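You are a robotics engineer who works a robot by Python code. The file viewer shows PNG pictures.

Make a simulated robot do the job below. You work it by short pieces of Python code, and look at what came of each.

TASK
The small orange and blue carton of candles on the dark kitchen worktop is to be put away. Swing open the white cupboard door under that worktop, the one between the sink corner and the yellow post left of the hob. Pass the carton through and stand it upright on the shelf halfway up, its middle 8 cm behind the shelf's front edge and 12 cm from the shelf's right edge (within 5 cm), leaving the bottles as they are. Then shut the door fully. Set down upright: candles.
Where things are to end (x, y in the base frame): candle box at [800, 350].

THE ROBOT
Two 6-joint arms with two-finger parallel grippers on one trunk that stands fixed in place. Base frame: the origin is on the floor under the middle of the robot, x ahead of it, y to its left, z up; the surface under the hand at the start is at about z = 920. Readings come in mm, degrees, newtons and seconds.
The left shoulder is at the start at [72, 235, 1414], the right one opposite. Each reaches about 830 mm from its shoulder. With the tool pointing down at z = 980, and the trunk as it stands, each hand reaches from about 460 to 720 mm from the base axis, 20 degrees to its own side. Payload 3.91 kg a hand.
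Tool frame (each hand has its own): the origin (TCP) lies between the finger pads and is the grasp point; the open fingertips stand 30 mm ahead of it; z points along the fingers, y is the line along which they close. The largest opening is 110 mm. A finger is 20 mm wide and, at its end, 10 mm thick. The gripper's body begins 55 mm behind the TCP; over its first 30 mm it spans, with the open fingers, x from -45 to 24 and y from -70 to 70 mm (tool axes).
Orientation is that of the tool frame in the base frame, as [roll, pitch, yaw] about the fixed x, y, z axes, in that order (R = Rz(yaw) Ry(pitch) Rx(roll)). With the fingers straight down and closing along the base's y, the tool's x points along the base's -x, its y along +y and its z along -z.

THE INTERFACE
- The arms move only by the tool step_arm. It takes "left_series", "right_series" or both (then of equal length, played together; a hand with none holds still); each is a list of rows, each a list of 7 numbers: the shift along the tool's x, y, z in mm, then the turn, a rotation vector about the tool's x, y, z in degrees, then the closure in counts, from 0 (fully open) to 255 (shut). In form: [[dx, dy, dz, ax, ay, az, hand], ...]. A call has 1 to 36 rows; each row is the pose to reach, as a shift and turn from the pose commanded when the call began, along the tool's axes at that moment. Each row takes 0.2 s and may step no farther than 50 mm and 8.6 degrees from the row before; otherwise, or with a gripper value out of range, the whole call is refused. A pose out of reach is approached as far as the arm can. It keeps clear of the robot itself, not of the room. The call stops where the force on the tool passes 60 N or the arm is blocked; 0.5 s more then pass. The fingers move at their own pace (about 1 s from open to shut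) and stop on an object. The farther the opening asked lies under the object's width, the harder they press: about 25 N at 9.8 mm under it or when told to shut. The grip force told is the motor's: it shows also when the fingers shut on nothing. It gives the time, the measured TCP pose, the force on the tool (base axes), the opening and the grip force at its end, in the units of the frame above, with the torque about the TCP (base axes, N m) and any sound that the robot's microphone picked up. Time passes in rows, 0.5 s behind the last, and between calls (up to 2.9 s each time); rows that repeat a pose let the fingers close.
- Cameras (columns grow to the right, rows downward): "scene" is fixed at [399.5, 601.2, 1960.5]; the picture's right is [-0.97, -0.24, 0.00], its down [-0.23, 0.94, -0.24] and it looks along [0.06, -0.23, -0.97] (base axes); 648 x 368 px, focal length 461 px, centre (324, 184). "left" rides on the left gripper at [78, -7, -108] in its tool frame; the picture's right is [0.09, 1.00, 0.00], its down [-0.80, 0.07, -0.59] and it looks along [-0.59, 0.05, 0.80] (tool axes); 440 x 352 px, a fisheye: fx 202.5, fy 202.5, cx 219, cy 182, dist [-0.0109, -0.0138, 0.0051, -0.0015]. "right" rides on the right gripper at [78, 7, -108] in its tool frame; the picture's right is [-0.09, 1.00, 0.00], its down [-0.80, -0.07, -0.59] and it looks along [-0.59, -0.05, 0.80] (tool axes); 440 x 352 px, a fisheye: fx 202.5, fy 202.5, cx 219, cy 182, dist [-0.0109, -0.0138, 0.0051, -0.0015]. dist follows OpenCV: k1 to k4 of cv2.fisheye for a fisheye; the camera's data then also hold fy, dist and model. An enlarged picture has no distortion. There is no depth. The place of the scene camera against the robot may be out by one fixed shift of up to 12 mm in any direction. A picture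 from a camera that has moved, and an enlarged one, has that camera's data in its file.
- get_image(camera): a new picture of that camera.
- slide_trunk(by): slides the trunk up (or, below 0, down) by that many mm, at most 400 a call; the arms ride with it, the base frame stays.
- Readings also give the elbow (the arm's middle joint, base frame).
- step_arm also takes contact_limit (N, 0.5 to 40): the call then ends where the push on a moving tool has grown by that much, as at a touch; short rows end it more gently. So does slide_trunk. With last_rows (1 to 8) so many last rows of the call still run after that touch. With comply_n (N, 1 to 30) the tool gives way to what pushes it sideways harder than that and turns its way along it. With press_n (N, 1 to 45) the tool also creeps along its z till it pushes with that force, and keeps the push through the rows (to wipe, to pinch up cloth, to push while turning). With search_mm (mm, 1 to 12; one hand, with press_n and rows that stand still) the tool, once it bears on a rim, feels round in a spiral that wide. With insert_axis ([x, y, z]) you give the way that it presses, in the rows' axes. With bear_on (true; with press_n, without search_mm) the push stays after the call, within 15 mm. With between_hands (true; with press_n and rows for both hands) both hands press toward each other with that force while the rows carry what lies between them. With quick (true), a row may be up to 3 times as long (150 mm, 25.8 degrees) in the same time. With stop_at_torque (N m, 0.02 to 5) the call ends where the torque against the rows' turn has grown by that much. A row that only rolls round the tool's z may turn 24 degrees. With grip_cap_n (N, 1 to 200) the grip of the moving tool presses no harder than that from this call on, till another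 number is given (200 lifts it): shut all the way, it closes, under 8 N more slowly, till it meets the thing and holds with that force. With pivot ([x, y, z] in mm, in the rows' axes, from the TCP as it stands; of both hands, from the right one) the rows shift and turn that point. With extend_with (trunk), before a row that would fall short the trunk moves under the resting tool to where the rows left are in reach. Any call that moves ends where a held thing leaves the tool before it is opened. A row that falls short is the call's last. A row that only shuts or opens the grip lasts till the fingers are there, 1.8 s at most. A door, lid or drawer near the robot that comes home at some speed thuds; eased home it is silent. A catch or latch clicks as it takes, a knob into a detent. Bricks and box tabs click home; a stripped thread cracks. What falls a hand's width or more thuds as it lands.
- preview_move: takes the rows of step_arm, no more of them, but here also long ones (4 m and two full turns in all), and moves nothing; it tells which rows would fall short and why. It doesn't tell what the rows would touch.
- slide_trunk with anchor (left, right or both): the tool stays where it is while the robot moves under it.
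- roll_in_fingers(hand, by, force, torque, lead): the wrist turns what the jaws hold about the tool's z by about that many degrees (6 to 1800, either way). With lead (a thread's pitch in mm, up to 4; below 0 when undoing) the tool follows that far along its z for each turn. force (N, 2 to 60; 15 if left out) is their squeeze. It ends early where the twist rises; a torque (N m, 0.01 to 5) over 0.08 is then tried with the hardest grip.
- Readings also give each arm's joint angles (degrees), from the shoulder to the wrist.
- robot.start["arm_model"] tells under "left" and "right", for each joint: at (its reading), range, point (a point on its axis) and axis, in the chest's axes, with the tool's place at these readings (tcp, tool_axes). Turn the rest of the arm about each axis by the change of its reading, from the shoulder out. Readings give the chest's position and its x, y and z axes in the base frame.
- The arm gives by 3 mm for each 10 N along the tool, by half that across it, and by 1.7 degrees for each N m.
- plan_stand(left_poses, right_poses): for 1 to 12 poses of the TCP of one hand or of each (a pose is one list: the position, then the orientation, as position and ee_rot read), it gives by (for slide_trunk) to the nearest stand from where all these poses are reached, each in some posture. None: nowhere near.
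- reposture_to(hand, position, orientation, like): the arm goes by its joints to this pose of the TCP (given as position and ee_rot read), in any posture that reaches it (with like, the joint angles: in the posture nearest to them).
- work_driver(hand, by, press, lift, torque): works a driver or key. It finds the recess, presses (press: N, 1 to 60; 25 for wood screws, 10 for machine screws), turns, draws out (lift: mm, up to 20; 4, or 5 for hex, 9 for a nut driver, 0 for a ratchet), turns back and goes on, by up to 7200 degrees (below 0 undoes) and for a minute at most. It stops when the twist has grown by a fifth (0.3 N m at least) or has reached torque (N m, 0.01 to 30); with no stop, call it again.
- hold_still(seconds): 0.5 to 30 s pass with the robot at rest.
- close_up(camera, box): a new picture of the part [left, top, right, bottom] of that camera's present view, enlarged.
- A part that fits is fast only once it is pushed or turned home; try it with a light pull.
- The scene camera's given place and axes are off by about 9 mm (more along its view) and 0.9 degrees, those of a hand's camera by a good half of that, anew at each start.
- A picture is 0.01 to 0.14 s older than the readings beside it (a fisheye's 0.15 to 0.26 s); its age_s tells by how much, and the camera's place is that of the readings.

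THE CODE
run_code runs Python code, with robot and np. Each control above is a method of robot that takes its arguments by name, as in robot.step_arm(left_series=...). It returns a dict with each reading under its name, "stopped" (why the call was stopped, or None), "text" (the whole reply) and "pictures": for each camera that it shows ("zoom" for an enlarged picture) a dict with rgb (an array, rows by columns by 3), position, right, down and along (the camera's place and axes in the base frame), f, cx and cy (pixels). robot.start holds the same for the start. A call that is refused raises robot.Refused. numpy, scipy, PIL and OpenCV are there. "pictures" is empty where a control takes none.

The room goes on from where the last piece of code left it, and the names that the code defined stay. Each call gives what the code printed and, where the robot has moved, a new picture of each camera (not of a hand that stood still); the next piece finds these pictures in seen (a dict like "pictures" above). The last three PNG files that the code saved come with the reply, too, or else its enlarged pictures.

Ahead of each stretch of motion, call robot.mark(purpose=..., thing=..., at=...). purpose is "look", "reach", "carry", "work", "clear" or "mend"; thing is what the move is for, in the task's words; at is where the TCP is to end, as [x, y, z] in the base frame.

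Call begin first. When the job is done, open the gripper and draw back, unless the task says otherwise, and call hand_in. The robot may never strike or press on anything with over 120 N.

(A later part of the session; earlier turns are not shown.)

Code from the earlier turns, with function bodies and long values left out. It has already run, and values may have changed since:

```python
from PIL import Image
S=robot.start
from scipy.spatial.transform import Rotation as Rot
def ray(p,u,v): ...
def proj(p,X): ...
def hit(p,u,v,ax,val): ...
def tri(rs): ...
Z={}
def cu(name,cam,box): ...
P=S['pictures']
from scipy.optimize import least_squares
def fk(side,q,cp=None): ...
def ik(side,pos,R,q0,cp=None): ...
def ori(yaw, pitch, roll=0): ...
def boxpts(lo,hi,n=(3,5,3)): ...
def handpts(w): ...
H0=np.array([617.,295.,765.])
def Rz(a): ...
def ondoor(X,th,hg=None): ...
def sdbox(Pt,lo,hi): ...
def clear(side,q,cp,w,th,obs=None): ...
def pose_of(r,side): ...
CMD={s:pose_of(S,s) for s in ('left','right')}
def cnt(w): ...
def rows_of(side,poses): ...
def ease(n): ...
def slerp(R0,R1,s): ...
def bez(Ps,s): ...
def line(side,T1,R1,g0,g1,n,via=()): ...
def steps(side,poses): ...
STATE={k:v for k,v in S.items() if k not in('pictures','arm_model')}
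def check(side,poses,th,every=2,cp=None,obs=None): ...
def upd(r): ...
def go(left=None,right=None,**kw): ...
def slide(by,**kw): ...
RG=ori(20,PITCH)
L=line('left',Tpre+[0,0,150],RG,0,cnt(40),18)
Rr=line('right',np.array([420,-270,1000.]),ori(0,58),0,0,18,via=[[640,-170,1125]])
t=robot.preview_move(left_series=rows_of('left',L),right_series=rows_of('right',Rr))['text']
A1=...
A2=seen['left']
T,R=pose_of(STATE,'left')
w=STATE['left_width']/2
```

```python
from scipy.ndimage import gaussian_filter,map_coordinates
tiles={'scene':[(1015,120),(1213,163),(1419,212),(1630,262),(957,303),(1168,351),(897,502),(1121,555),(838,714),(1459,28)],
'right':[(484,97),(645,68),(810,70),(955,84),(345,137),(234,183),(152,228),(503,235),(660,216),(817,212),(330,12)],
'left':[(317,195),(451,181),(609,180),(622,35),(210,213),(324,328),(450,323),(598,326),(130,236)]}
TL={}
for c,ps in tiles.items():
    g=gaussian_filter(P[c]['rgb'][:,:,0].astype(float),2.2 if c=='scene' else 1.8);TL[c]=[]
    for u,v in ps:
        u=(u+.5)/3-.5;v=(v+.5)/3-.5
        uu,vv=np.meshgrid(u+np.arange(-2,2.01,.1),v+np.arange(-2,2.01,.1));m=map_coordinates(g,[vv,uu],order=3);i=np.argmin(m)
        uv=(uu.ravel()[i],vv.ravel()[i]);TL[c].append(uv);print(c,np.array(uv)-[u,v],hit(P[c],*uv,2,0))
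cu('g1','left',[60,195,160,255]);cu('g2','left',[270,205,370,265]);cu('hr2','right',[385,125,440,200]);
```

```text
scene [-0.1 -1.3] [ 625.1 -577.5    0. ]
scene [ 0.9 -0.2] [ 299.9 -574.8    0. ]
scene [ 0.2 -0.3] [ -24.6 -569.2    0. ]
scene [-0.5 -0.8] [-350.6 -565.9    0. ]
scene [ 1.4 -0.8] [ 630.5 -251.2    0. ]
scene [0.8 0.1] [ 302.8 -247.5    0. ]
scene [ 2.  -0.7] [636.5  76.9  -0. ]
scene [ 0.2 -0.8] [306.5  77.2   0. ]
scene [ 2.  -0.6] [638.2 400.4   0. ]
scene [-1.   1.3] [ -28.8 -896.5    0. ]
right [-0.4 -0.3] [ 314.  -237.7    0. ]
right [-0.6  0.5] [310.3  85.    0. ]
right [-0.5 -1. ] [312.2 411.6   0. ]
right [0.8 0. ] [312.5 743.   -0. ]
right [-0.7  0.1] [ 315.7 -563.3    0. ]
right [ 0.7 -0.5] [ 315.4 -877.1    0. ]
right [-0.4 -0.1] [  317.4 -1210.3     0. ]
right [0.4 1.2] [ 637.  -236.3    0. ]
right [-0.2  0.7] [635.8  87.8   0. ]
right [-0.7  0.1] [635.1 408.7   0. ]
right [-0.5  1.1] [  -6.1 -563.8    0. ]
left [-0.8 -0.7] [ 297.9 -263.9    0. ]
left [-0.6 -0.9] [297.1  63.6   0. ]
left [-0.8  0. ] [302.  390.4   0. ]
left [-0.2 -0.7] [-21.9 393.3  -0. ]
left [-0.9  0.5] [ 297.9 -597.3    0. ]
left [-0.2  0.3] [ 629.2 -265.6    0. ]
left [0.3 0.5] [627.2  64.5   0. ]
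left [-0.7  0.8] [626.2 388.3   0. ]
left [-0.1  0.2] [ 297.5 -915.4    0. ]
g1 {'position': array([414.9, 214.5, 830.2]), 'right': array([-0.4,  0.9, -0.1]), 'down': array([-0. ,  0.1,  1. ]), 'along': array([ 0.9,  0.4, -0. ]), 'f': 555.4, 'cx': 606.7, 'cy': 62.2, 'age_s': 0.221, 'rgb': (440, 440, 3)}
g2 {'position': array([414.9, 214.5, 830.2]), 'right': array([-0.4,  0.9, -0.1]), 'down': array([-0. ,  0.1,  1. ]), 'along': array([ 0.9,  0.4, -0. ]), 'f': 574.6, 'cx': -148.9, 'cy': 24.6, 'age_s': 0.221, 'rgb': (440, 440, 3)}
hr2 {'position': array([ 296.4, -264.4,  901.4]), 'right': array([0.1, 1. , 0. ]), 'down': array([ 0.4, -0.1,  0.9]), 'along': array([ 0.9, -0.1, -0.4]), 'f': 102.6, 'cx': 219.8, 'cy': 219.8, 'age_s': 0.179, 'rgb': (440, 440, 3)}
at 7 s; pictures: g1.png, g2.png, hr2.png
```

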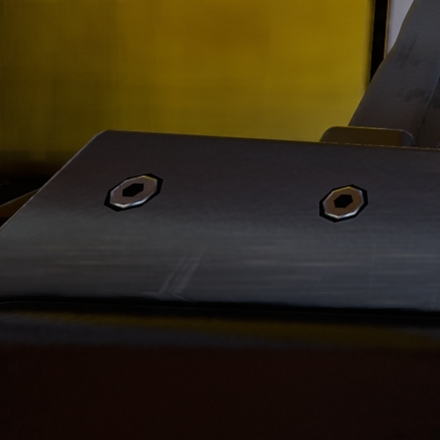

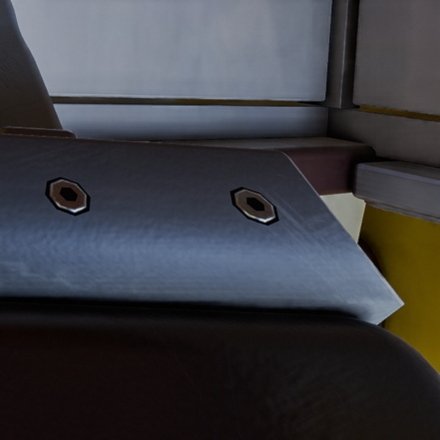

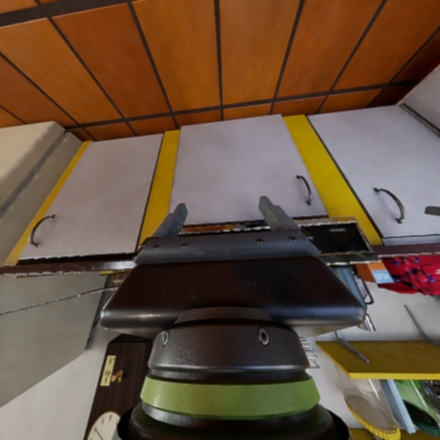

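```python
CI={'scene':0,'left':1,'right':2}
def fixcam(p,e):
    M=np.c_[p['right'],p['down'],p['along']];M2=M@Rot.from_rotvec(np.radians(e[3:])).as_matrix()
    return {**p,'position':np.array(p['position'])+M@e[:3],'right':M2[:,0],'down':M2[:,1],'along':M2[:,2]}
t3=lambda u,v:((u+.5)/3-.5,(v+.5)/3-.5)
W={'upedge':[('left',Z['h1'],170,356),('left',Z['h2'],203,421),('left',Z['hl'],206,301)],
'low':[('scene',Z['hs'],251,242),('left',Z['hl'],284,144),('right',Z['hr'],134,265),('left',Z['h2'],226,87),('left',Z['h1'],191,77)],
'up':[('left',Z['hl'],212,290),('right',Z['hr'],221,324),('left',Z['h2'],205,397),('left',Z['h1'],172,337)],
'ctbr':[('scene',Z['cs'],292,67),('right',Z['cr'],178,342)],
'cbfr':[('scene',Z['cs'],421,184),('left',A1,*t3(440,417))],
'dth':[('left',A1,*t3(1078,430)),('left',Z['g2'],326,100),('left',Z['dl'],205,368)],
'dbf':[('right',Z['wr'],224,76),('scene',Z['hs'],371,348),('left',P['left'],*t3(494,355))],
'dbh':[('scene',Z['ds'],345,198),('left',Z['dl'],127,107),('right',Z['hr'],390,106)]}
PL0=pose_of(S,'left');PR0=pose_of(S,'right');PL2=pose_of(STATE,'left')
FT=[('left',Z['h2'],PL2,w,1,-1,141,313),('left',Z['h2'],PL2,w,1,1,331,329),('left',Z['h2'],PL2,w,-1,-1,144,381),('left',Z['h2'],PL2,w,-1,1,317,401),
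('left',Z['hl'],PL0,55,-1,-1,204,87),('left',Z['dl'],PL0,55,1,1,254,179),('left',Z['dl'],PL0,55,-1,1,232,246),
('right',Z['cr'],PR0,55,1,1,133,32),('right',Z['cr'],PR0,55,-1,1,116,146),('scene',Z['s2'],PL2,w,-1,-1,250,155),('scene',Z['s2'],PL2,w,-1,1,259,253)]
SC=[('left',Z['g1'],PL2,1,-2,134,191),('left',Z['g1'],PL2,1,-1,343,201),('left',Z['g2'],PL2,1,1,68,194),('left',Z['g2'],PL2,1,2,255,204)]+\
[('right',P['right'],PR0,1,k,*t3(*uv)) for k,uv in zip((-2,-1,1,2),[(322,686),(459,687),(879,661),(1026,641)])]+\
[('scene',Z['s2'],PL2,-1,k,*uv) for k,uv in zip((-2,-1,1,2),[(391,47),(395,91),(406,202),(411,248)])]+[('scene',Z['gr'],PR0,1,2,379,87),('scene',Z['gr'],PR0,1,1,399,29)]
TI=[(c,uv,np.round((hit(P[c],*uv,2,0)[:2]-[305,75])/325)) for c in TL for uv in TL[c]]
def solve():
    names=list(W)
    X0=np.concatenate([tri([ray(p,u,v) for c,p,u,v in W[n]])[0] for n in names])
    def res(x):
        E=x[:18].reshape(3,6);g=x[18:22];f=x[22:25];s=x[25:29];Xs=x[29:].reshape(-1,3);r=[]
        def ob(c,p,X,u,v,sp,sm):
            d=np.linalg.norm(X-p['position']);sg=np.hypot(sp,sm*p['f']/d)
            r.extend((proj(fixcam(p,E[CI[c]]),X)-[u,v])/sg)
        for n,X in zip(names,Xs):
            for c,p,u,v in W[n]: ob(c,p,X,u,v,0.7 if 'model' in p else 2,0.7)
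        for c,p,(T,R),ww,sx,sy,u,v in FT: ob(c,p,T+R@[sx*f[0],sy*(ww+f[1]),f[2]],u,v,2,0.6)
        for c,p,(T,R),sx,k,u,v in SC: ob(c,p,T+R@[sx*s[0],np.sign(k)*s[abs(k)],s[3]],u,v,1,0.5 if c=='scene' else .2)
        for c,uv,ij in TI: ob(c,P[c],np.r_[g[:2],0]+Rz(g[3])@np.r_[ij*g[2],0],*uv,0.8,1)
        r.extend(E[0]/[9,9,12,.7,.7,.7]);r.extend(E[1]/[4,4,5,.5,.5,.5]);r.extend(E[2]/[4,4,5,.5,.5,.5]);r.extend((f-[10,2,29.5])/[1,2,1])
        return np.array(r)
    s=least_squares(res,np.r_[np.zeros(18),305,75,325,0,10,2,29.5,15,25,45,-62,X0],loss='soft_l1')
    x=s.x;print('rms',np.sqrt(np.mean(s.fun**2)),np.abs(s.fun).max())
    with np.printoptions(precision=2): print(x[:18].reshape(3,6),x[18:29])
    out=dict(zip(names,x[29:].reshape(-1,3)))
    for n in names: print(n,out[n])
    return x[:18].reshape(3,6),out
E,WP=solve()
FL=lambda p:fixcam(p,E[1]);FS=lambda p:fixcam(p,E[0]);FR=lambda p:fixcam(p,E[2])
yh=(WP['low'][1]+WP['up'][1])/2
print([hit(FL(Z['h2']),u,v,1,yh) for u,v in [(226,89),(238,105),(241,150),(238,220),(231,290),(222,350),(206,390)]])
print([hit(FS(Z['hs']),u,v,1,yh) for u,v in [(251,242),(280,244),(291,232),(283,208),(262,184),(238,173)]])
```

```text
rms 0.522881271635973 2.251820522809931
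[[-14.49  -4.14  -5.71  -0.29   0.01  -0.62]
 [  4.32   2.66   8.9   -0.46   0.58   0.03]
 [ -3.38   1.39  -2.74  -0.26  -0.03   0.04]] [318.6   84.19 325.41   0.03   9.83   1.23  28.46  23.59  25.44  46.29
 -65.86]
upedge [653.1 301.  824. ]
low [654.3 301.2 689.9]
up [653.8 300.9 814.5]
ctbr [ 773.6  232.4 1005.9]
cbfr [740.4 234.6 921.8]
dth [652.8 688.1 862.6]
dbf [654.9 230.5 184.4]
dbh [654.  692.7 185.5]
[array([653.1, 301.1, 691.4]), array([637.8, 301.1, 705.1]), array([631.3, 301.1, 724.8]), array([629.3, 301.1, 751.1]), array([631.5, 301.1, 776.2]), array([636.6, 301.1, 797.6]), array([651.8, 301.1, 811.8])]
[array([654.7, 301.1, 690.7]), array([639.4, 301.1, 701.2]), array([631.1, 301.1, 729.3]), array([630.6, 301.1, 769. ]), array([636.5, 301.1, 800.9]), array([646.3, 301.1, 809.1])]
at 7 s; pictures: none, as the robot has not moved
```

```python
H0=np.array([629.5,301,752.]);HINGE=np.array([658.,688.,0])
OBS={'top':([632,120,893],[1300,1300,923]),'sink':([-900,680,893],[650,1300,930]),'sinkcab':([-900,698,0],[650,1300,893]),'sinkh':([150,670,670],[190,700,835]),'hob':([570,-500,700],[1200,122,950]),'post':([654,-900,0],[1300,230,893])}
def clear(side,q,cp,w,th,obs=None):
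    T,R,J=fk(side,q,cp); parts={k:(v@R.T+T,0) for k,v in handpts(w).items()}
    parts['wrist']=(np.linspace(J[5],J[6],3),45);parts['fore']=(np.linspace(J[3],J[5],10),45);parts['upper']=(np.linspace(J[1],J[3],10),62)
    out=[]
    for k,(Pt,r) in parts.items():
        for o,(lo,hi) in (obs or OBS).items(): out.append((round(float(sdbox(Pt,lo,hi).min()-r)),k,o))
        Pd=(Pt-HINGE)@Rz(th).T+HINGE
        out.append((round(float(sdbox(Pd,[654,230,185],[673,690,863]).min()-r)),k,'door'))
    return sorted(out)
TG=H0-18.5*RG[:,2]
CMD['left']=pose_of(STATE,'left')
L=line('left',TG,RG,cnt(40),cnt(24),9,via=[TG-45*RG[:,2]])
check('left',L,0)
go(left=L)
cu('h3','left',[160,100,270,210]);cu('s3','scene',[250,135,330,185]);
```

```text
left max steps (np.float64(17.31982466555711), np.float64(0.04694644653188823))
1 [549.7 272.2 818.9] [  3.1  -0.9   0.   94.8 -23.2 -48.8  28. ] 0.0 [(66, 'fing', 'door'), (71, 'fing', 'post'), (86, 'body', 'hob')]
3 [573.2 280.6 798.5] [  6.8   1.3   0.   86.6 -23.4 -44.9  31.6] 0.0 [(44, 'fing', 'door'), (56, 'fing', 'post'), (75, 'body', 'top')]
5 [597.5 289.4 777.9] [ 11.    3.2   0.   77.4 -24.2 -40.5  35.3] 0.0 [(20, 'fing', 'door'), (51, 'fing', 'post'), (63, 'body', 'post')]
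7 [613.3 295.1 765. ] [ 13.9   4.2   0.   70.9 -25.  -37.3  37.9] 0.0 [(5, 'fing', 'door'), (47, 'body', 'door'), (47, 'body', 'post')]
8 [615.6 295.9 763.1] [ 14.4   4.4   0.   69.9 -25.2 -36.8  38.4] 0.0 [(3, 'fing', 'door'), (45, 'body', 'door'), (45, 'body', 'post')]
clock: 9.6
left_position: [615.8, 294.8, 760.6]
left_ee_rot: [179.7, 53.0, -160.4]
left_contact_force: [-0.3, 0.6, 0.5]
left_torque: [0.01, 0.0, 0.03]
left_width: 26.4
left_gripper_force: 0.0
left_joint angles: [13.6, 3.5, 0.0, 71.1, -26.0, -37.0, 38.1]
left_elbow: [180.1, 254.0, 922.8]
right_position: [417.5, -269.8, 849.7]
right_ee_rot: [179.8, 31.9, -179.9]
right_contact_force: [0.0, 0.1, 0.3]
right_torque: [0.0, 0.04, 0.02]
right_width: 109.9
right_gripper_force: 0.0
right_joint angles: [-9.3, 7.1, 0.0, 122.7, 6.9, -81.3, 1.8]
right_elbow: [40.5, -277.9, 915.8]
left joints allow a turn about the tool's z of: [210.0, -130.0]
trunk travel left (down, up): [-757.0, 183.0]
chest position: [4.0, 0.3, 1261.3]
chest axes: [[1.0, 0.0, -0.0027], [0.0, 1.0, 0.0001], [0.0027, -0.0001, 1.0]]
h3 {'position': array([492. , 243.1, 765. ]), 'right': array([-0.4,  0.9, -0.1]), 'down': array([-0. ,  0.1,  1. ]), 'along': array([ 0.9,  0.4, -0. ]), 'f': 741.1, 'cx': 236.7, 'cy': 331.2, 'age_s': 0.215, 'rgb': (440, 440, 3)}
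s3 {'position': array([ 399.5,  601.2, 1960.5]), 'right': array([-1. , -0.2,  0. ]), 'down': array([-0.2,  0.9, -0.2]), 'along': array([ 0.1, -0.2, -1. ]), 'f': 3393.4, 'cx': 574.2, 'cy': 360.6, 'age_s': 0.076, 'rgb': (368, 648, 3)}
at 10 s; pictures: scene, left, h3.png, s3.png
```

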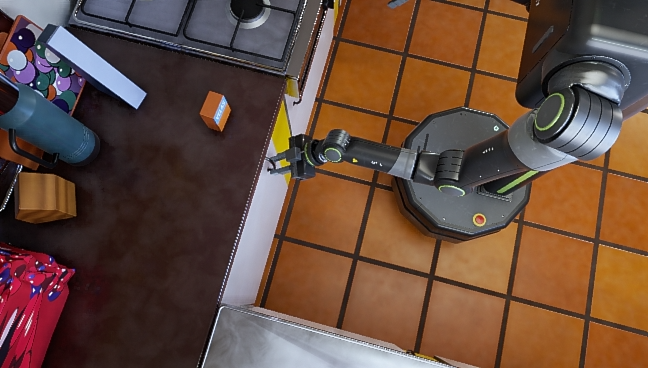

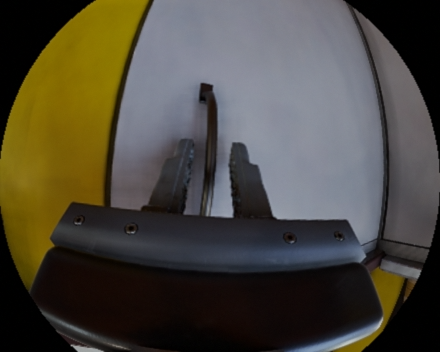

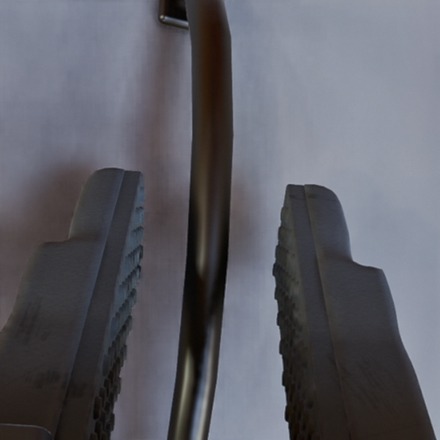

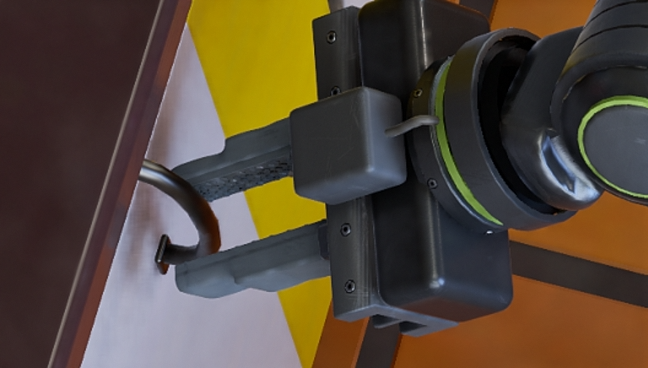

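```python
CMD['left']=pose_of(STATE,'left')
T0g,R0g=CMD['left']; OFF=R0g.T@(H0-T0g); print(OFF)
def doorpose(th,hg=None,k=40/65):
    R=Rz(-k*th)@R0g; return ondoor(H0,th,hg)-R@OFF,R
robot.mark(purpose='work',thing='white cupboard door (swing open)',at=[float(v) for v in doorpose(65)[0]])
L=[(T0g,R0g,255)]+[(*doorpose(18*s),255) for s in ease(12)]
go(left=L)
cu('h4','left',[160,70,280,210]);cu('s4','scene',[260,110,380,220]);
```

```text
[-2.2  1.2 17.2]
clock: 13.2
left_position: [496.8, 323.2, 762.2]
left_ee_rot: [-180.0, 52.9, -171.3]
left_contact_force: [-1.1, -4.2, 0.9]
left_torque: [0.03, -0.1, -0.12]
left_width: 8.4
left_gripper_force: 25.3
left_joint angles: [-6.6, 9.3, 0.0, 92.7, -1.2, -34.0, 13.4]
left_elbow: [59.8, 291.0, 920.9]
right_position: [417.4, -269.9, 849.7]
right_ee_rot: [179.8, 31.9, -179.9]
right_contact_force: [0.2, 0.7, -0.2]
right_torque: [0.0, 0.0, -0.01]
right_width: 109.9
right_gripper_force: 0.0
right_joint angles: [-9.2, 7.1, 0.0, 122.5, 6.9, -81.3, 1.8]
right_elbow: [42.6, -276.5, 915.5]
left joints allow a turn about the tool's z of: [180.0, -160.0]
trunk travel left (down, up): [-757.0, 183.0]
chest position: [2.3, -0.8, 1261.0]
chest axes: [[1.0, -0.0001, -0.0019], [0.0001, 1.0, 0.0003], [0.0019, -0.0003, 1.0]]
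h4 {'position': array([365.4, 296.5, 766.1]), 'right': array([-0.2,  1. , -0.1]), 'down': array([-0. ,  0.1,  1. ]), 'along': array([ 1. ,  0.2, -0. ]), 'f': 557.7, 'cx': 216.3, 'cy': 359.7, 'age_s': 0.223, 'rgb': (440, 440, 3)}
s4 {'position': array([ 399.5,  601.2, 1960.5]), 'right': array([-1. , -0.2,  0. ]), 'down': array([-0.2,  0.9, -0.2]), 'along': array([ 0.1, -0.2, -1. ]), 'f': 1542.4, 'cx': 337.4, 'cy': 247.6, 'age_s': 0.085, 'rgb': (368, 648, 3)}
at 13 s; pictures: scene, left, h4.png, s4.png
```

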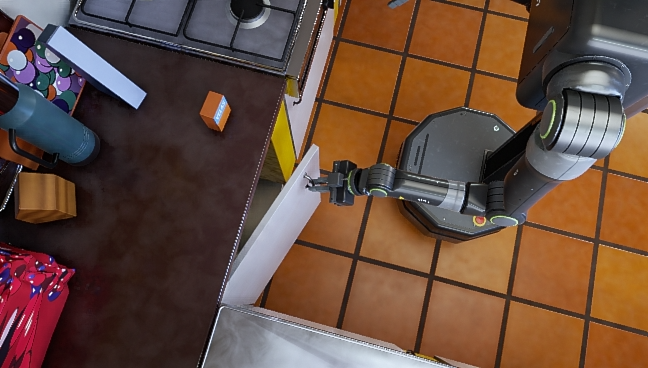

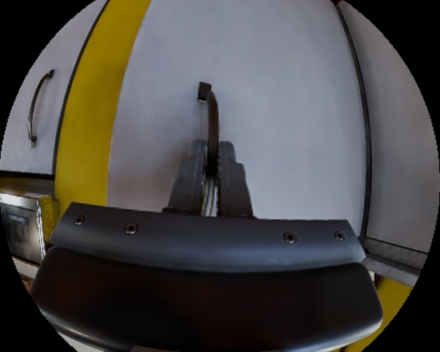

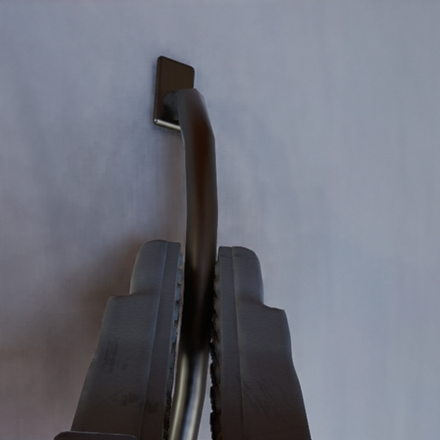

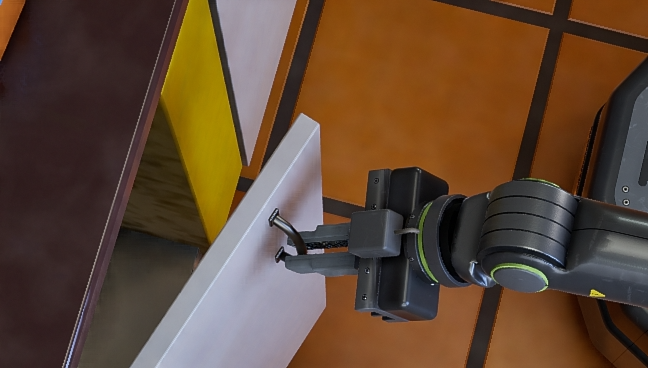

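```python
p=FS(Z['s4'])
a=hit(p,319,124,2,863);b=hit(p,302,113,2,863);c=hit(p,131,367,2,863);print(a,b,c,np.degrees(np.arctan2(*(c-b)[:2])))
print('sink edge',[hit(FS(P['scene']),u/3,v/3,2,915) for u,v in [(668,914),(1300,1080)]],hit(FS(Z['ds']),190,197,2,915),hit(FS(Z['ds']),647,319,2,915))
print('sink handle',hit(FL(Z['sl']),82,250,2,690),hit(FL(Z['sl']),122,234,2,814))
HINGE=np.array([655.,688.,0])
ths=18+47*ease(24)
d=CMD['left'][0]-doorpose(18)[0];print(d)
L=[(*doorpose(t),255) for t in ths]
check('left',L,ths)
print(robot.preview_move(left_series=rows_of('left',L))['text'])
cu('s5','scene',[205,250,305,330]);
```

```text
[516.  253.7 863. ] [530.6 248.5 863. ] [600.5 466.2 863. ] 17.812210166065157
sink edge [array([622.9, 676.4, 915. ]), array([150. , 672.3, 915. ])] [627.9 673.7 915. ] [401.4 672.6 915. ]
sink handle [167.9 694.4 690. ] [167.6 702.6 814. ]
[0.1 0.9 0. ]
left max steps (np.float64(20.171372131754932), np.float64(1.8035078347578335))
1 [490.7 326.9 760.6] [ -6.9  10.7   0.   92.2   0.4 -33.1  12.7] 0.0 [(4, 'fing', 'door'), (36, 'body', 'door'), (88, 'wrist', 'door')]
3 [474.8 334.3 760.6] [ -9.4  12.4   0.   93.9   4.5 -32.1   9.7] 0.0 [(4, 'fing', 'door'), (34, 'body', 'door'), (87, 'wrist', 'door')]
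5 [451.4 346.9 760.6] [-12.9  15.4   0.   95.9  11.1 -30.3   5.2] 0.0 [(3, 'fing', 'door'), (32, 'body', 'door'), (86, 'wrist', 'door')]
7 [423.4 364.8 760.6] [-17.   19.8   0.   97.4  20.4 -27.4  -0.9] 0.0 [(3, 'fing', 'door'), (30, 'body', 'door'), (84, 'wrist', 'door')]
9 [393.5 387.9 760.6] [-21.3  25.2   0.   97.6  33.3 -23.6 -10.1] 0.0 [(3, 'fing', 'door'), (27, 'body', 'door'), (81, 'wrist', 'door')]
11 [364.4 415.4 760.6] [-25.1  31.2   0.   96.1  52.5 -19.5 -25.6] 0.0 [(3, 'fing', 'door'), (24, 'body', 'door'), (78, 'wrist', 'door')]
13 [338.2 445.7 760.6] [-28.1  37.    0.   92.9  80.5 -17.4 -50.4] 0.0 [(3, 'fing', 'door'), (21, 'body', 'door'), (75, 'wrist', 'door')]
15 [316.4 476.5 760.6] [-30.   41.9   0.   88.2 108.6 -19.5 -76.6] 0.0 [(3, 'fing', 'door'), (19, 'body', 'door'), (73, 'wrist', 'door')]
17 [299.6 505.4 760.6] [-30.7  45.5   0.   82.7 126.2 -24.7 -93.3] 0.0 [(3, 'fing', 'door'), (16, 'body', 'door'), (70, 'wrist', 'door')]
19 [288.1 529.4 760.6] [ -30.4   47.9    0.    77.3  134.8  -30.4 -101.9] 0.0 [(3, 'fing', 'door'), (14, 'body', 'door'), (52, 'body', 'sinkh')]
21 [281.3 545.7 760.6] [ -29.7   49.2    0.    73.2  138.5  -34.7 -105.9] 0.0 [(2, 'fing', 'door'), (13, 'body', 'door'), (33, 'body', 'sinkh')]
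23 [279.  551.6 760.6] [ -29.4   49.7    0.    71.6  139.5  -36.3 -107.2] 0.0 [(2, 'fing', 'door'), (13, 'body', 'door'), (26, 'body', 'sinkh')]
every row is in reach
s5 {'position': array([ 399.5,  601.2, 1960.5]), 'right': array([-1. , -0.2,  0. ]), 'down': array([-0.2,  0.9, -0.2]), 'along': array([ 0.1, -0.2, -1. ]), 'f': 2120.8, 'cx': 641.4, 'cy': -303.6, 'age_s': 0.085, 'rgb': (368, 648, 3)}
at 13 s; pictures: scene, s5.png
```

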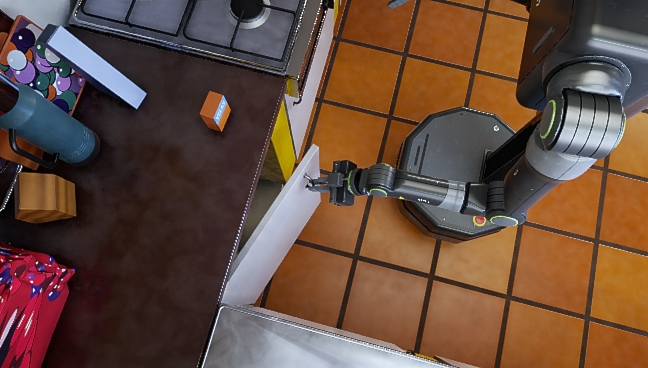

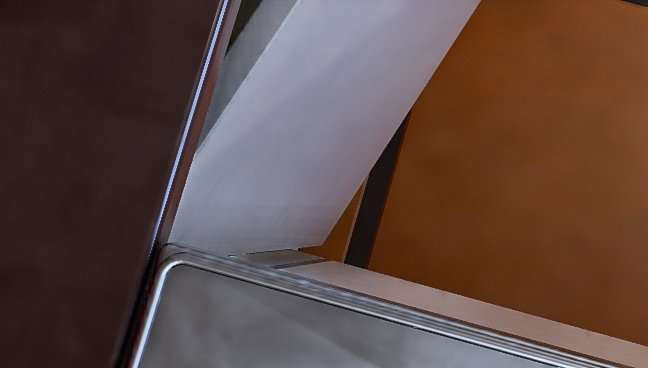

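```python
HINGE=np.array([656.,691.,0]);OBS['sink']=([-900,672,885],[650,1300,925]);OBS['sinkh']=([155,668,675],[180,700,830])
ths=18+46*ease(24)
d=CMD['left'][0]-doorpose(18)[0];print(d)
L=[(*doorpose(t),255) for t in ths]
q=np.array(STATE['left_joint angles']);cp=np.array(STATE['chest position'])
for T,R,g in L: q,e=ik('left',T,R,q,cp)
cl=clear('left',q,cp,10,64);print(cl[:8],fk('left',q,cp)[2])
if min(c[0] for c in cl if c[2]!='door')>15:
    go(left=L)
    cu('h5','left',[160,70,280,210]);cu('s6','scene',[330,220,500,368]);
```

```text
[1.  0.5 0. ]
[(2, 'fing', 'door'), (13, 'body', 'door'), (29, 'fore', 'sink'), (29, 'wrist', 'sink'), (33, 'body', 'sinkh'), (37, 'wrist', 'sinkh'), (40, 'fore', 'sinkh'), (47, 'cam', 'sinkh')] [[  77.2  159.9 1261.2]
 [  68.5  229.4 1263.4]
 [  25.8  306.3 1206.2]
 [ -56.5  488.1 1062.6]
 [  -3.6  532.4  997.4]
 [ 136.2  598.2  874.9]
 [ 177.6  583.6  841.8]]
clock: 18.4
left_position: [277.8, 548.7, 761.8]
left_ee_rot: [-179.8, 53.4, 160.3]
left_contact_force: [-6.4, -3.5, 4.7]
left_torque: [0.11, -0.23, -0.12]
left_width: 8.4
left_gripper_force: 25.3
left_joint angles: [-30.8, 49.4, 0.0, 74.1, 140.0, -34.8, -107.1]
left_elbow: [-58.6, 490.6, 1067.0]
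right_position: [417.5, -269.3, 852.0]
right_ee_rot: [179.9, 31.9, -179.9]
right_contact_force: [0.8, -0.3, -0.5]
right_torque: [0.0, 0.02, 0.0]
right_width: 109.9
right_gripper_force: 0.1
right_joint angles: [-9.1, 6.9, 0.0, 122.3, 6.8, -81.3, 1.7]
right_elbow: [41.0, -276.9, 917.7]
left joints allow a turn about the tool's z of: [60.0, -280.0]
trunk travel left (down, up): [-757.0, 183.0]
chest position: [0.2, 0.1, 1261.3]
chest axes: [[1.0, 0.0001, 0.0001], [-0.0001, 1.0, -0.0005], [-0.0001, 0.0005, 1.0]]
h5 {'position': array([150. , 586.8, 764.5]), 'right': array([ 0.3,  1. , -0.1]), 'down': array([0. , 0.1, 1. ]), 'along': array([ 1. , -0.3, -0. ]), 'f': 557.7, 'cx': 216.3, 'cy': 359.7, 'age_s': 0.211, 'rgb': (440, 440, 3)}
s6 {'position': array([ 399.5,  601.2, 1960.5]), 'right': array([-1. , -0.2,  0. ]), 'down': array([-0.2,  0.9, -0.2]), 'along': array([ 0.1, -0.2, -1. ]), 'f': 1146.4, 'cx': 97.7, 'cy': -89.5, 'age_s': 0.073, 'rgb': (368, 648, 3)}
at 18 s; pictures: scene, left, h5.png, s6.png
```

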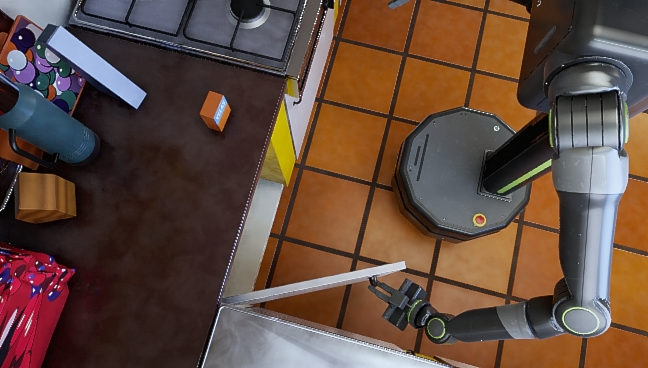

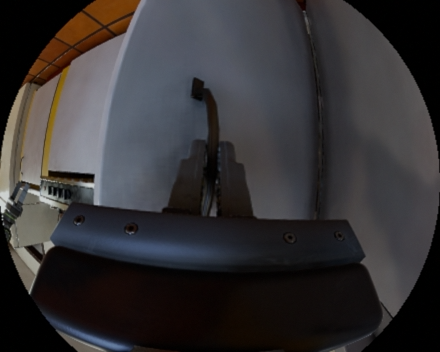

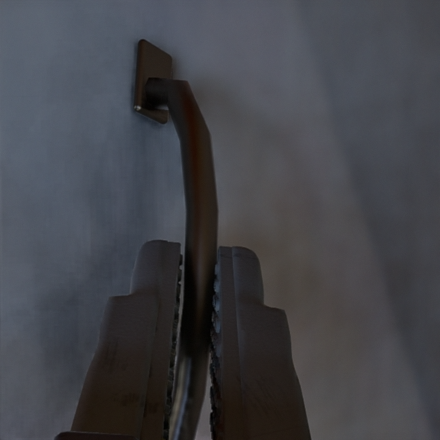

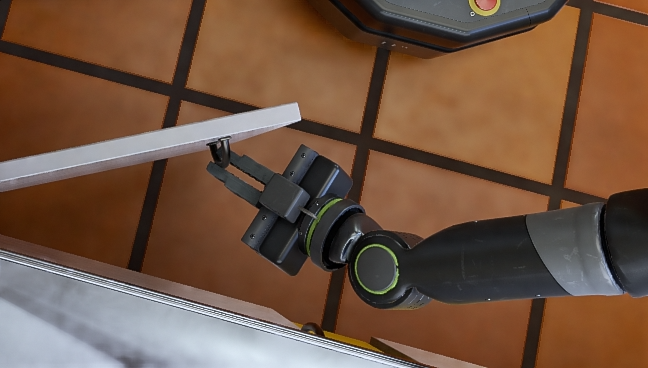

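```python
DOOR_END=pose_of(STATE,'left');Q_END=list(STATE['left_joint angles'])
p=FS(Z['s6']);print('door corner',hit(p,301,119,2,863),hit(p,297,103,2,863),hit(p,0,162,2,863))
p=FS(Z['cs'])
bot=[hit(p,*uv,2,921) for uv in [(285,291),(364,317),(421,184)]];print(bot)
for h in (1000,1003,1006): print([hit(p,*uv,2,h) for uv in [(229,209),(315,236),(376,94),(292,67)]])
top=np.array([hit(p,*uv,2,1001) for uv in [(229,209),(315,236),(376,94),(292,67)]])
CC=top.mean(0);v=(top[0]+top[1]-top[2]-top[3]);CY=np.degrees(np.arctan2(-v[0],v[1]));print(CC,CY)
RC=ori(CY,38);TC=np.array([CC[0],CC[1],921+48.])
TCpre=TC-75*RC[:,2]
T0,R0=CMD['left']
Ta=T0+2*R0[:,1]
def arcbez(Ps,ss):
    u=np.linspace(0,1,400);pts=np.array([bez(Ps,s) for s in u]);l=np.r_[0,np.cumsum(np.linalg.norm(np.diff(pts,axis=0),axis=1))]
    return [bez(Ps,np.interp(s*l[-1],l,u)) for s in ss],l[-1]
def sm(x): x=np.clip(x,0,1);return x*x*(3-2*x)
ss=ease(27)
pts,ln=arcbez([Ta,Ta-75*R0[:,2],[215,560,930],[330,500,1040],TCpre-130*RC[:,2],TCpre],ss);print(ln)
L=[(Ta,R0,cnt(18))]*3+[(T,slerp(R0,RC,sm((s-.15)/.8)),cnt(18+(88-18)*sm((s-.3)/.5))) for T,s in zip(pts,ss)]
check('left',L,64,every=1)
print(robot.preview_move(left_series=rows_of('left',L))['text'])
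```

```text
door corner [240.5 491.  863. ] [247.4 477.3 863. ] [506.2 601.4 863. ]
[array([778.8, 290.9, 921. ]), array([745.6, 293.3, 921. ]), array([740.6, 234.5, 921. ])]
[array([ 780.8,  289.3, 1000. ]), array([ 747.2,  291.4, 1000. ]), array([ 742.6,  232.5, 1000. ]), array([ 775.9,  230. , 1000. ])]
[array([ 779.7,  290.3, 1003. ]), array([ 746.2,  292.3, 1003. ]), array([ 741.6,  233.6, 1003. ]), array([ 774.7,  231.2, 1003. ])]
[array([ 778.5,  291.2, 1006. ]), array([ 745.2,  293.3, 1006. ]), array([ 740.5,  234.8, 1006. ]), array([ 773.6,  232.4, 1006. ])]
[ 761.3  261.2 1001. ] -4.643430857294154
716.6625169891354
left max steps (np.float64(39.7892460428953), np.float64(1.544014539541279))
0 [280.  549.6 760.6] [ -29.3   49.4    0.    72.4  138.7  -35.1 -106.1] 0.0 [(1, 'fing', 'door'), (14, 'body', 'door'), (28, 'fore', 'sink')]
1 [280.  549.6 760.6] [ -29.3   49.4    0.    72.4  138.7  -35.1 -106.1] 0.0 [(1, 'fing', 'door'), (14, 'body', 'door'), (28, 'fore', 'sink')]
2 [280.  549.6 760.6] [ -29.3   49.4    0.    72.4  138.7  -35.1 -106.1] 0.0 [(1, 'fing', 'door'), (14, 'body', 'door'), (28, 'fore', 'sink')]
3 [277.9 550.4 762.4] [ -29.8   49.7    0.    72.8  139.3  -35.1 -106.4] 0.0 [(3, 'fing', 'door'), (16, 'body', 'door'), (27, 'fore', 'sink')]
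4 [272.  552.3 768. ] [ -31.2   50.6    0.    73.8  141.1  -34.8 -107.2] 0.0 [(7, 'fing', 'door'), (22, 'body', 'door'), (24, 'fore', 'sink')]
5 [263.9 554.8 778.3] [ -33.5   52.3    0.    75.8  144.1  -34.2 -108.4] 0.0 [(13, 'fing', 'door'), (20, 'body', 'sinkh'), (22, 'fore', 'sink')]
6 [255.6 556.7 794.1] [ -36.7   55.     0.    78.9  148.4  -32.9 -109.9] 0.0 [(18, 'fing', 'door'), (20, 'fore', 'sink'), (20, 'wrist', 'sink')]
7 [249.7 556.8 815.3] [ -40.7   58.6    0.    83.1  154.3  -30.8 -112.1] 0.0 [(20, 'fore', 'sink'), (20, 'wrist', 'sink'), (21, 'fing', 'door')]
8 [248.6 554.  840.8] [ -45.1   63.4    0.    88.2  162.5  -27.7 -115.9] 0.0 [(19, 'fing', 'door'), (24, 'body', 'sink'), (29, 'fore', 'sink')]
9 [253.8 547.4 868.6] [ -46.6   67.4    0.    92.6  164.   -24.4 -113.6] 13.8 [(7, 'fing', 'door'), (31, 'body', 'sink'), (43, 'wrist', 'sink')]
10 [265.4 537.  896.4] [ -47.    71.3    0.    97.4  164.   -19.7 -109.7] 27.0 [(-4, 'fing', 'door'), (43, 'body', 'sink'), (48, 'body', 'door')]
11 [282.7 523.4 922.7] [ -46.9   75.2    0.   103.   164.   -13.5 -105.3] 35.3 [(7, 'fing', 'door'), (52, 'body', 'door'), (66, 'body', 'sink')]
12 [304.5 507.  946.7] [ -46.3   79.4    0.   108.8  164.    -6.3 -100.5] 37.3 [(32, 'fing', 'door'), (70, 'cam', 'door'), (73, 'body', 'door')]
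13 [329.6 488.6 968.1] [-66.  106.4   0.  114.8  91.   29.9 -10.3] 5.0 [(77, 'fing', 'door'), (92, 'cam', 'door'), (115, 'body', 'door')]
14 [357.4 468.7 986.8] [-59.4 107.1   0.  118.9 105.6  25.2 -21.4] 7.1 [(96, 'cam', 'door'), (104, 'fing', 'door'), (132, 'body', 'door')]
15 [ 386.9  447.8 1002.9] [-51.5 107.1   0.  122.6 126.9  20.7 -38.7] 0.7 [(117, 'cam', 'door'), (135, 'fing', 'door'), (154, 'body', 'door')]
16 [ 417.5  426.4 1016.4] [-58.5 127.    0.  123.8 127.5  36.2 -23.1] 0.0 [(132, 'cam', 'door'), (162, 'fing', 'door'), (171, 'body', 'door')]
17 [ 448.8  404.8 1027.4] [-59.3 139.6   0.  123.8 133.8  42.6 -16.4] 0.0 [(151, 'cam', 'door'), (174, 'fing', 'top'), (189, 'fing', 'door')]
18 [ 480.2  383.5 1036. ] [-57.5 147.    0.  123.  137.9  43.2 -11.1] 9.3 [(160, 'fing', 'top'), (174, 'cam', 'door'), (212, 'body', 'door')]
19 [ 511.3  362.9 1042.2] [-53.3 147.    0.  122.2 138.2  38.7  -8.8] 37.6 [(160, 'fing', 'top'), (195, 'cam', 'door'), (230, 'fing', 'door')]
20 [ 541.7  343.4 1046.2] [-50.2 147.    0.  121.1 137.3  35.3  -6.1] 66.7 [(162, 'fing', 'top'), (211, 'cam', 'door'), (236, 'fing', 'post')]
21 [ 570.8  325.3 1047.8] [-48.2 147.    0.  119.9 135.6  32.9  -2.9] 95.7 [(166, 'fing', 'top'), (223, 'cam', 'door'), (238, 'fing', 'hob')]
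22 [ 598.4  309.2 1047.4] [-46.9 147.    0.  118.7 133.3  31.3   0.3] 123.8 [(169, 'fing', 'top'), (232, 'cam', 'door'), (241, 'fing', 'hob')]
23 [ 623.8  295.2 1044.8] [-46.2 147.    0.  117.5 130.7  30.3   3.5] 150.0 [(171, 'fing', 'top'), (238, 'cam', 'door'), (243, 'body', 'top')]
24 [ 646.5  283.9 1040.4] [-46.  147.    0.  116.3 128.   29.8   6.5] 173.7 [(172, 'fing', 'top'), (241, 'cam', 'door'), (242, 'body', 'top')]
25 [ 666.1  275.5 1034.6] [-46.1 147.    0.  115.3 125.6  29.7   9. ] 194.2 [(172, 'fing', 'top'), (241, 'body', 'top'), (241, 'cam', 'door')]
26 [ 681.8  270.1 1027.9] [-46.6 147.    0.  114.3 123.6  29.8  11. ] 210.7 [(170, 'fing', 'top'), (239, 'body', 'top'), (240, 'cam', 'door')]
27 [ 693.2  267.2 1021.6] [-47.1 147.    0.  113.5 122.1  30.   12.4] 222.6 [(169, 'fing', 'top'), (237, 'body', 'top'), (239, 'cam', 'door')]
28 [ 700.1  266.2 1016.9] [-47.5 147.    0.  113.  121.2  30.1  13.3] 229.9 [(167, 'fing', 'top'), (235, 'body', 'top'), (237, 'cam', 'door')]
29 [ 702.3  265.9 1015.2] [-47.6 147.    0.  112.8 120.9  30.2  13.6] 232.3 [(167, 'fing', 'top'), (234, 'body', 'top'), (236, 'cam', 'door')]
left hand would fall short: row 10, 11, 12, 13, 14, 15, 16, 17, 18, 19, 20, 21 (row 10: joint 4 at its end (1 is at the shoulder); short by 27.0 mm and 0.0 degrees; another posture of the arm reaches the last pose; with extend_with the robot looks for a place from which the rows are in reach)
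at 18 s; pictures: scene
```

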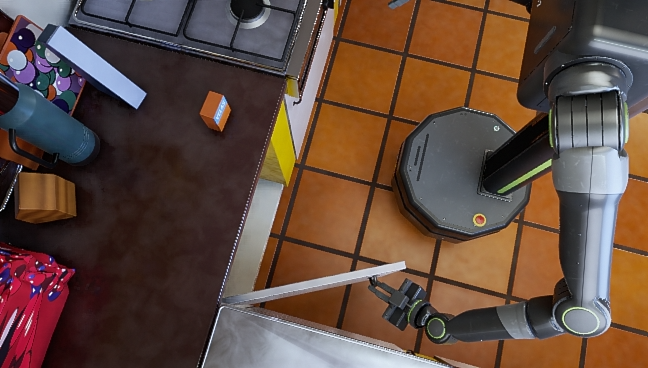

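```python
def path5(Ps,ss,wt=3.0):
    # control points (x,y,z,yaw,pitch), walked by arc length
    u=np.linspace(0,1,400);pts=np.array([bez(Ps,s) for s in u]);l=np.r_[0,np.cumsum(np.linalg.norm(np.diff(pts,axis=0)*[1,1,1,wt,wt],axis=1))]
    o=[bez(Ps,np.interp(s*l[-1],l,u)) for s in ss]
    return [(p[:3],ori(p[3],p[4])) for p in o]
def yp(R): z=R[:,2];return [np.degrees(np.arctan2(z[1],z[0])),np.degrees(np.arcsin(-z[2]))]
print(yp(R0))
ss=ease(30)
CP=[[*Ta,*yp(R0)],[*(Ta-80*R0[:,2]),-18,42],[205,555,900,-12,62],[240,540,1060,-8,85],[*(TCpre-130*RC[:,2]),CY,42],[*TCpre,CY,38]]
L=[(Ta,R0,cnt(18))]*3+[(T,R,cnt(18+(88-18)*sm((s-.35)/.45))) for (T,R),s in zip(path5(CP,ss),ss)]
check('left',L,64,every=1)
print(robot.preview_move(left_series=rows_of('left',L))['text'])
```

```text
[np.float64(-19.408976636434044), np.float64(36.99940816368854)]
left max steps (np.float64(37.79074658002634), np.float64(3.7351337528065205))
0 [280.  549.6 760.6] [ -29.3   49.4    0.    72.4  138.7  -35.1 -106.1] 0.0 [(1, 'fing', 'door'), (14, 'body', 'door'), (28, 'fore', 'sink')]
1 [280.  549.6 760.6] [ -29.3   49.4    0.    72.4  138.7  -35.1 -106.1] 0.0 [(1, 'fing', 'door'), (14, 'body', 'door'), (28, 'fore', 'sink')]
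2 [280.  549.6 760.6] [ -29.3   49.4    0.    72.4  138.7  -35.1 -106.1] 0.0 [(1, 'fing', 'door'), (14, 'body', 'door'), (28, 'fore', 'sink')]
3 [278.2 550.3 762.1] [ -29.8   49.7    0.    72.8  138.9  -34.9 -105.8] 0.0 [(2, 'fing', 'door'), (15, 'body', 'door'), (27, 'fore', 'sink')]
4 [273.1 552.  766.6] [ -31.    50.6    0.    74.1  139.5  -34.2 -105.4] 0.0 [(6, 'fing', 'door'), (20, 'body', 'door'), (26, 'fore', 'sink')]
5 [265.5 554.2 774.4] [ -33.2   52.2    0.    76.4  140.2  -32.7 -104.3] 0.0 [(12, 'fing', 'door'), (22, 'body', 'sinkh'), (25, 'fore', 'sink')]
6 [256.6 556.4 786. ] [ -36.2   54.7    0.    79.9  140.5  -30.2 -102.1] 0.0 [(18, 'fing', 'door'), (24, 'body', 'sinkh'), (25, 'fore', 'sink')]
7 [248.  557.7 801.6] [-40.   58.3   0.   84.6 140.4 -26.6 -98.2] 0.0 [(23, 'fing', 'door'), (27, 'fore', 'sink'), (27, 'wrist', 'sink')]
8 [241.3 557.5 821.1] [-44.5  63.3   0.   90.2 139.7 -21.8 -92.6] 0.0 [(27, 'body', 'sink'), (27, 'fing', 'door'), (38, 'fore', 'sink')]
9 [238.1 554.9 844.1] [-49.5  70.1   0.   96.4 139.3 -15.9 -85.7] 0.0 [(27, 'fing', 'door'), (32, 'body', 'sink'), (47, 'cam', 'sink')]
10 [239.8 549.5 869.6] [-55.4  79.3   0.  102.6 145.1  -8.9 -83.1] 0.0 [(22, 'fing', 'door'), (44, 'body', 'sink'), (57, 'cam', 'sink')]
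11 [247.2 540.7 896.2] [-60.   89.3   0.  107.9 164.   -2.1 -92.9] 7.3 [(12, 'fing', 'door'), (59, 'body', 'sink'), (73, 'cam', 'sink')]
12 [260.5 528.7 922.4] [-66.  102.    0.  111.9 109.9   7.9 -28. ] 16.7 [(14, 'fing', 'door'), (75, 'body', 'sink'), (85, 'body', 'door')]
13 [279.  513.9 946.8] [-63.8 107.1   0.  115.5 146.2   9.4 -57.9] 31.0 [(25, 'fing', 'door'), (92, 'body', 'door'), (97, 'body', 'sink')]
14 [301.6 497.  968.6] [-60.8 112.2   0.  118.6 164.   12.  -69. ] 38.2 [(41, 'fing', 'door'), (108, 'body', 'door'), (121, 'cam', 'door')]
15 [327.2 478.6 987.6] [-58.9 118.9   0.  120.6 164.   14.4 -61.5] 40.5 [(67, 'fing', 'door'), (125, 'body', 'door'), (126, 'cam', 'door')]
16 [ 355.   459.3 1003.8] [-56.4 125.2   0.  121.9 164.   15.4 -54.1] 37.8 [(98, 'fing', 'door'), (140, 'cam', 'door'), (144, 'body', 'door')]
17 [ 384.2  439.4 1017.3] [-53.5 131.4   0.  122.7 164.   15.8 -46.8] 30.1 [(129, 'fing', 'door'), (160, 'cam', 'door'), (166, 'body', 'door')]
18 [ 414.2  419.4 1028.2] [-50.7 137.6   0.  123.1 164.   16.  -39.6] 18.0 [(160, 'fing', 'door'), (182, 'cam', 'door'), (191, 'body', 'door')]
19 [ 444.6  399.7 1036.7] [-48.3 144.1   0.  123.3 164.   16.9 -32.4] 2.4 [(182, 'fing', 'top'), (188, 'fing', 'door'), (206, 'cam', 'door')]
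20 [ 474.9  380.4 1043. ] [-47.1 147.    0.  122.2 156.8  17.3 -22. ] 16.9 [(174, 'fing', 'top'), (208, 'fing', 'door'), (218, 'cam', 'door')]
21 [ 504.7  361.9 1047.3] [-45.7 147.    0.  121.2 150.1  17.6 -14.7] 42.4 [(171, 'fing', 'top'), (223, 'fing', 'door'), (227, 'cam', 'door')]
22 [ 533.6  344.4 1049.7] [-44.9 147.    0.  120.2 143.6  18.7  -8. ] 68.1 [(171, 'fing', 'top'), (233, 'cam', 'door'), (236, 'fing', 'door')]
23 [ 561.5  328.1 1050.3] [-44.5 147.    0.  119.2 138.1  20.1  -2.5] 93.5 [(170, 'fing', 'top'), (238, 'cam', 'door'), (240, 'fing', 'hob')]
24 [ 587.8  313.4 1049.3] [-44.4 147.    0.  118.2 133.8  21.9   1.8] 118.2 [(170, 'fing', 'top'), (241, 'cam', 'door'), (241, 'fing', 'hob')]
25 [ 612.3  300.4 1046.8] [-44.6 147.    0.  117.3 130.4  23.6   5. ] 141.7 [(170, 'fing', 'top'), (243, 'cam', 'door'), (243, 'fing', 'hob')]
26 [ 634.6  289.3 1042.9] [-44.9 147.    0.  116.4 127.8  25.3   7.5] 163.5 [(171, 'fing', 'top'), (244, 'cam', 'door'), (245, 'body', 'top')]
27 [ 654.4  280.4 1038. ] [-45.4 147.    0.  115.5 125.7  26.8   9.4] 183.2 [(171, 'fing', 'top'), (243, 'body', 'top'), (243, 'cam', 'door')]
28 [ 671.3  273.8 1032.2] [-45.9 147.    0.  114.7 124.   28.   10.8] 200.3 [(170, 'fing', 'top'), (241, 'body', 'top'), (242, 'cam', 'door')]
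29 [ 684.8  269.4 1026.2] [-46.5 147.    0.  114.  122.7  29.   12. ] 214.0 [(170, 'fing', 'top'), (238, 'body', 'top'), (240, 'cam', 'door')]
30 [ 694.5  267.  1020.7] [-47.1 147.    0.  113.4 121.7  29.7  12.8] 224.1 [(168, 'fing', 'top'), (236, 'body', 'top'), (238, 'cam', 'door')]
31 [ 700.4  266.1 1016.7] [-47.5 147.    0.  113.  121.1  30.1  13.4] 230.2 [(167, 'fing', 'top'), (235, 'body', 'top'), (237, 'cam', 'door')]
32 [ 702.3  265.9 1015.2] [-47.6 147.    0.  112.8 120.9  30.2  13.6] 232.3 [(167, 'fing', 'top'), (234, 'body', 'top'), (236, 'cam', 'door')]
left hand would fall short: row 12, 13, 14, 15, 16, 17, 18, 19, 20, 21, 22, 23, 24, 25, 26, 27, 28, 29, 30, 31, 32, 33 (row 12: joint 4 at its end (1 is at the shoulder); short by 19.0 mm and 2.0 degrees; another posture of the arm reaches the last pose; with extend_with the robot looks for a place from which the rows are in reach)
at 18 s; pictures: scene
```

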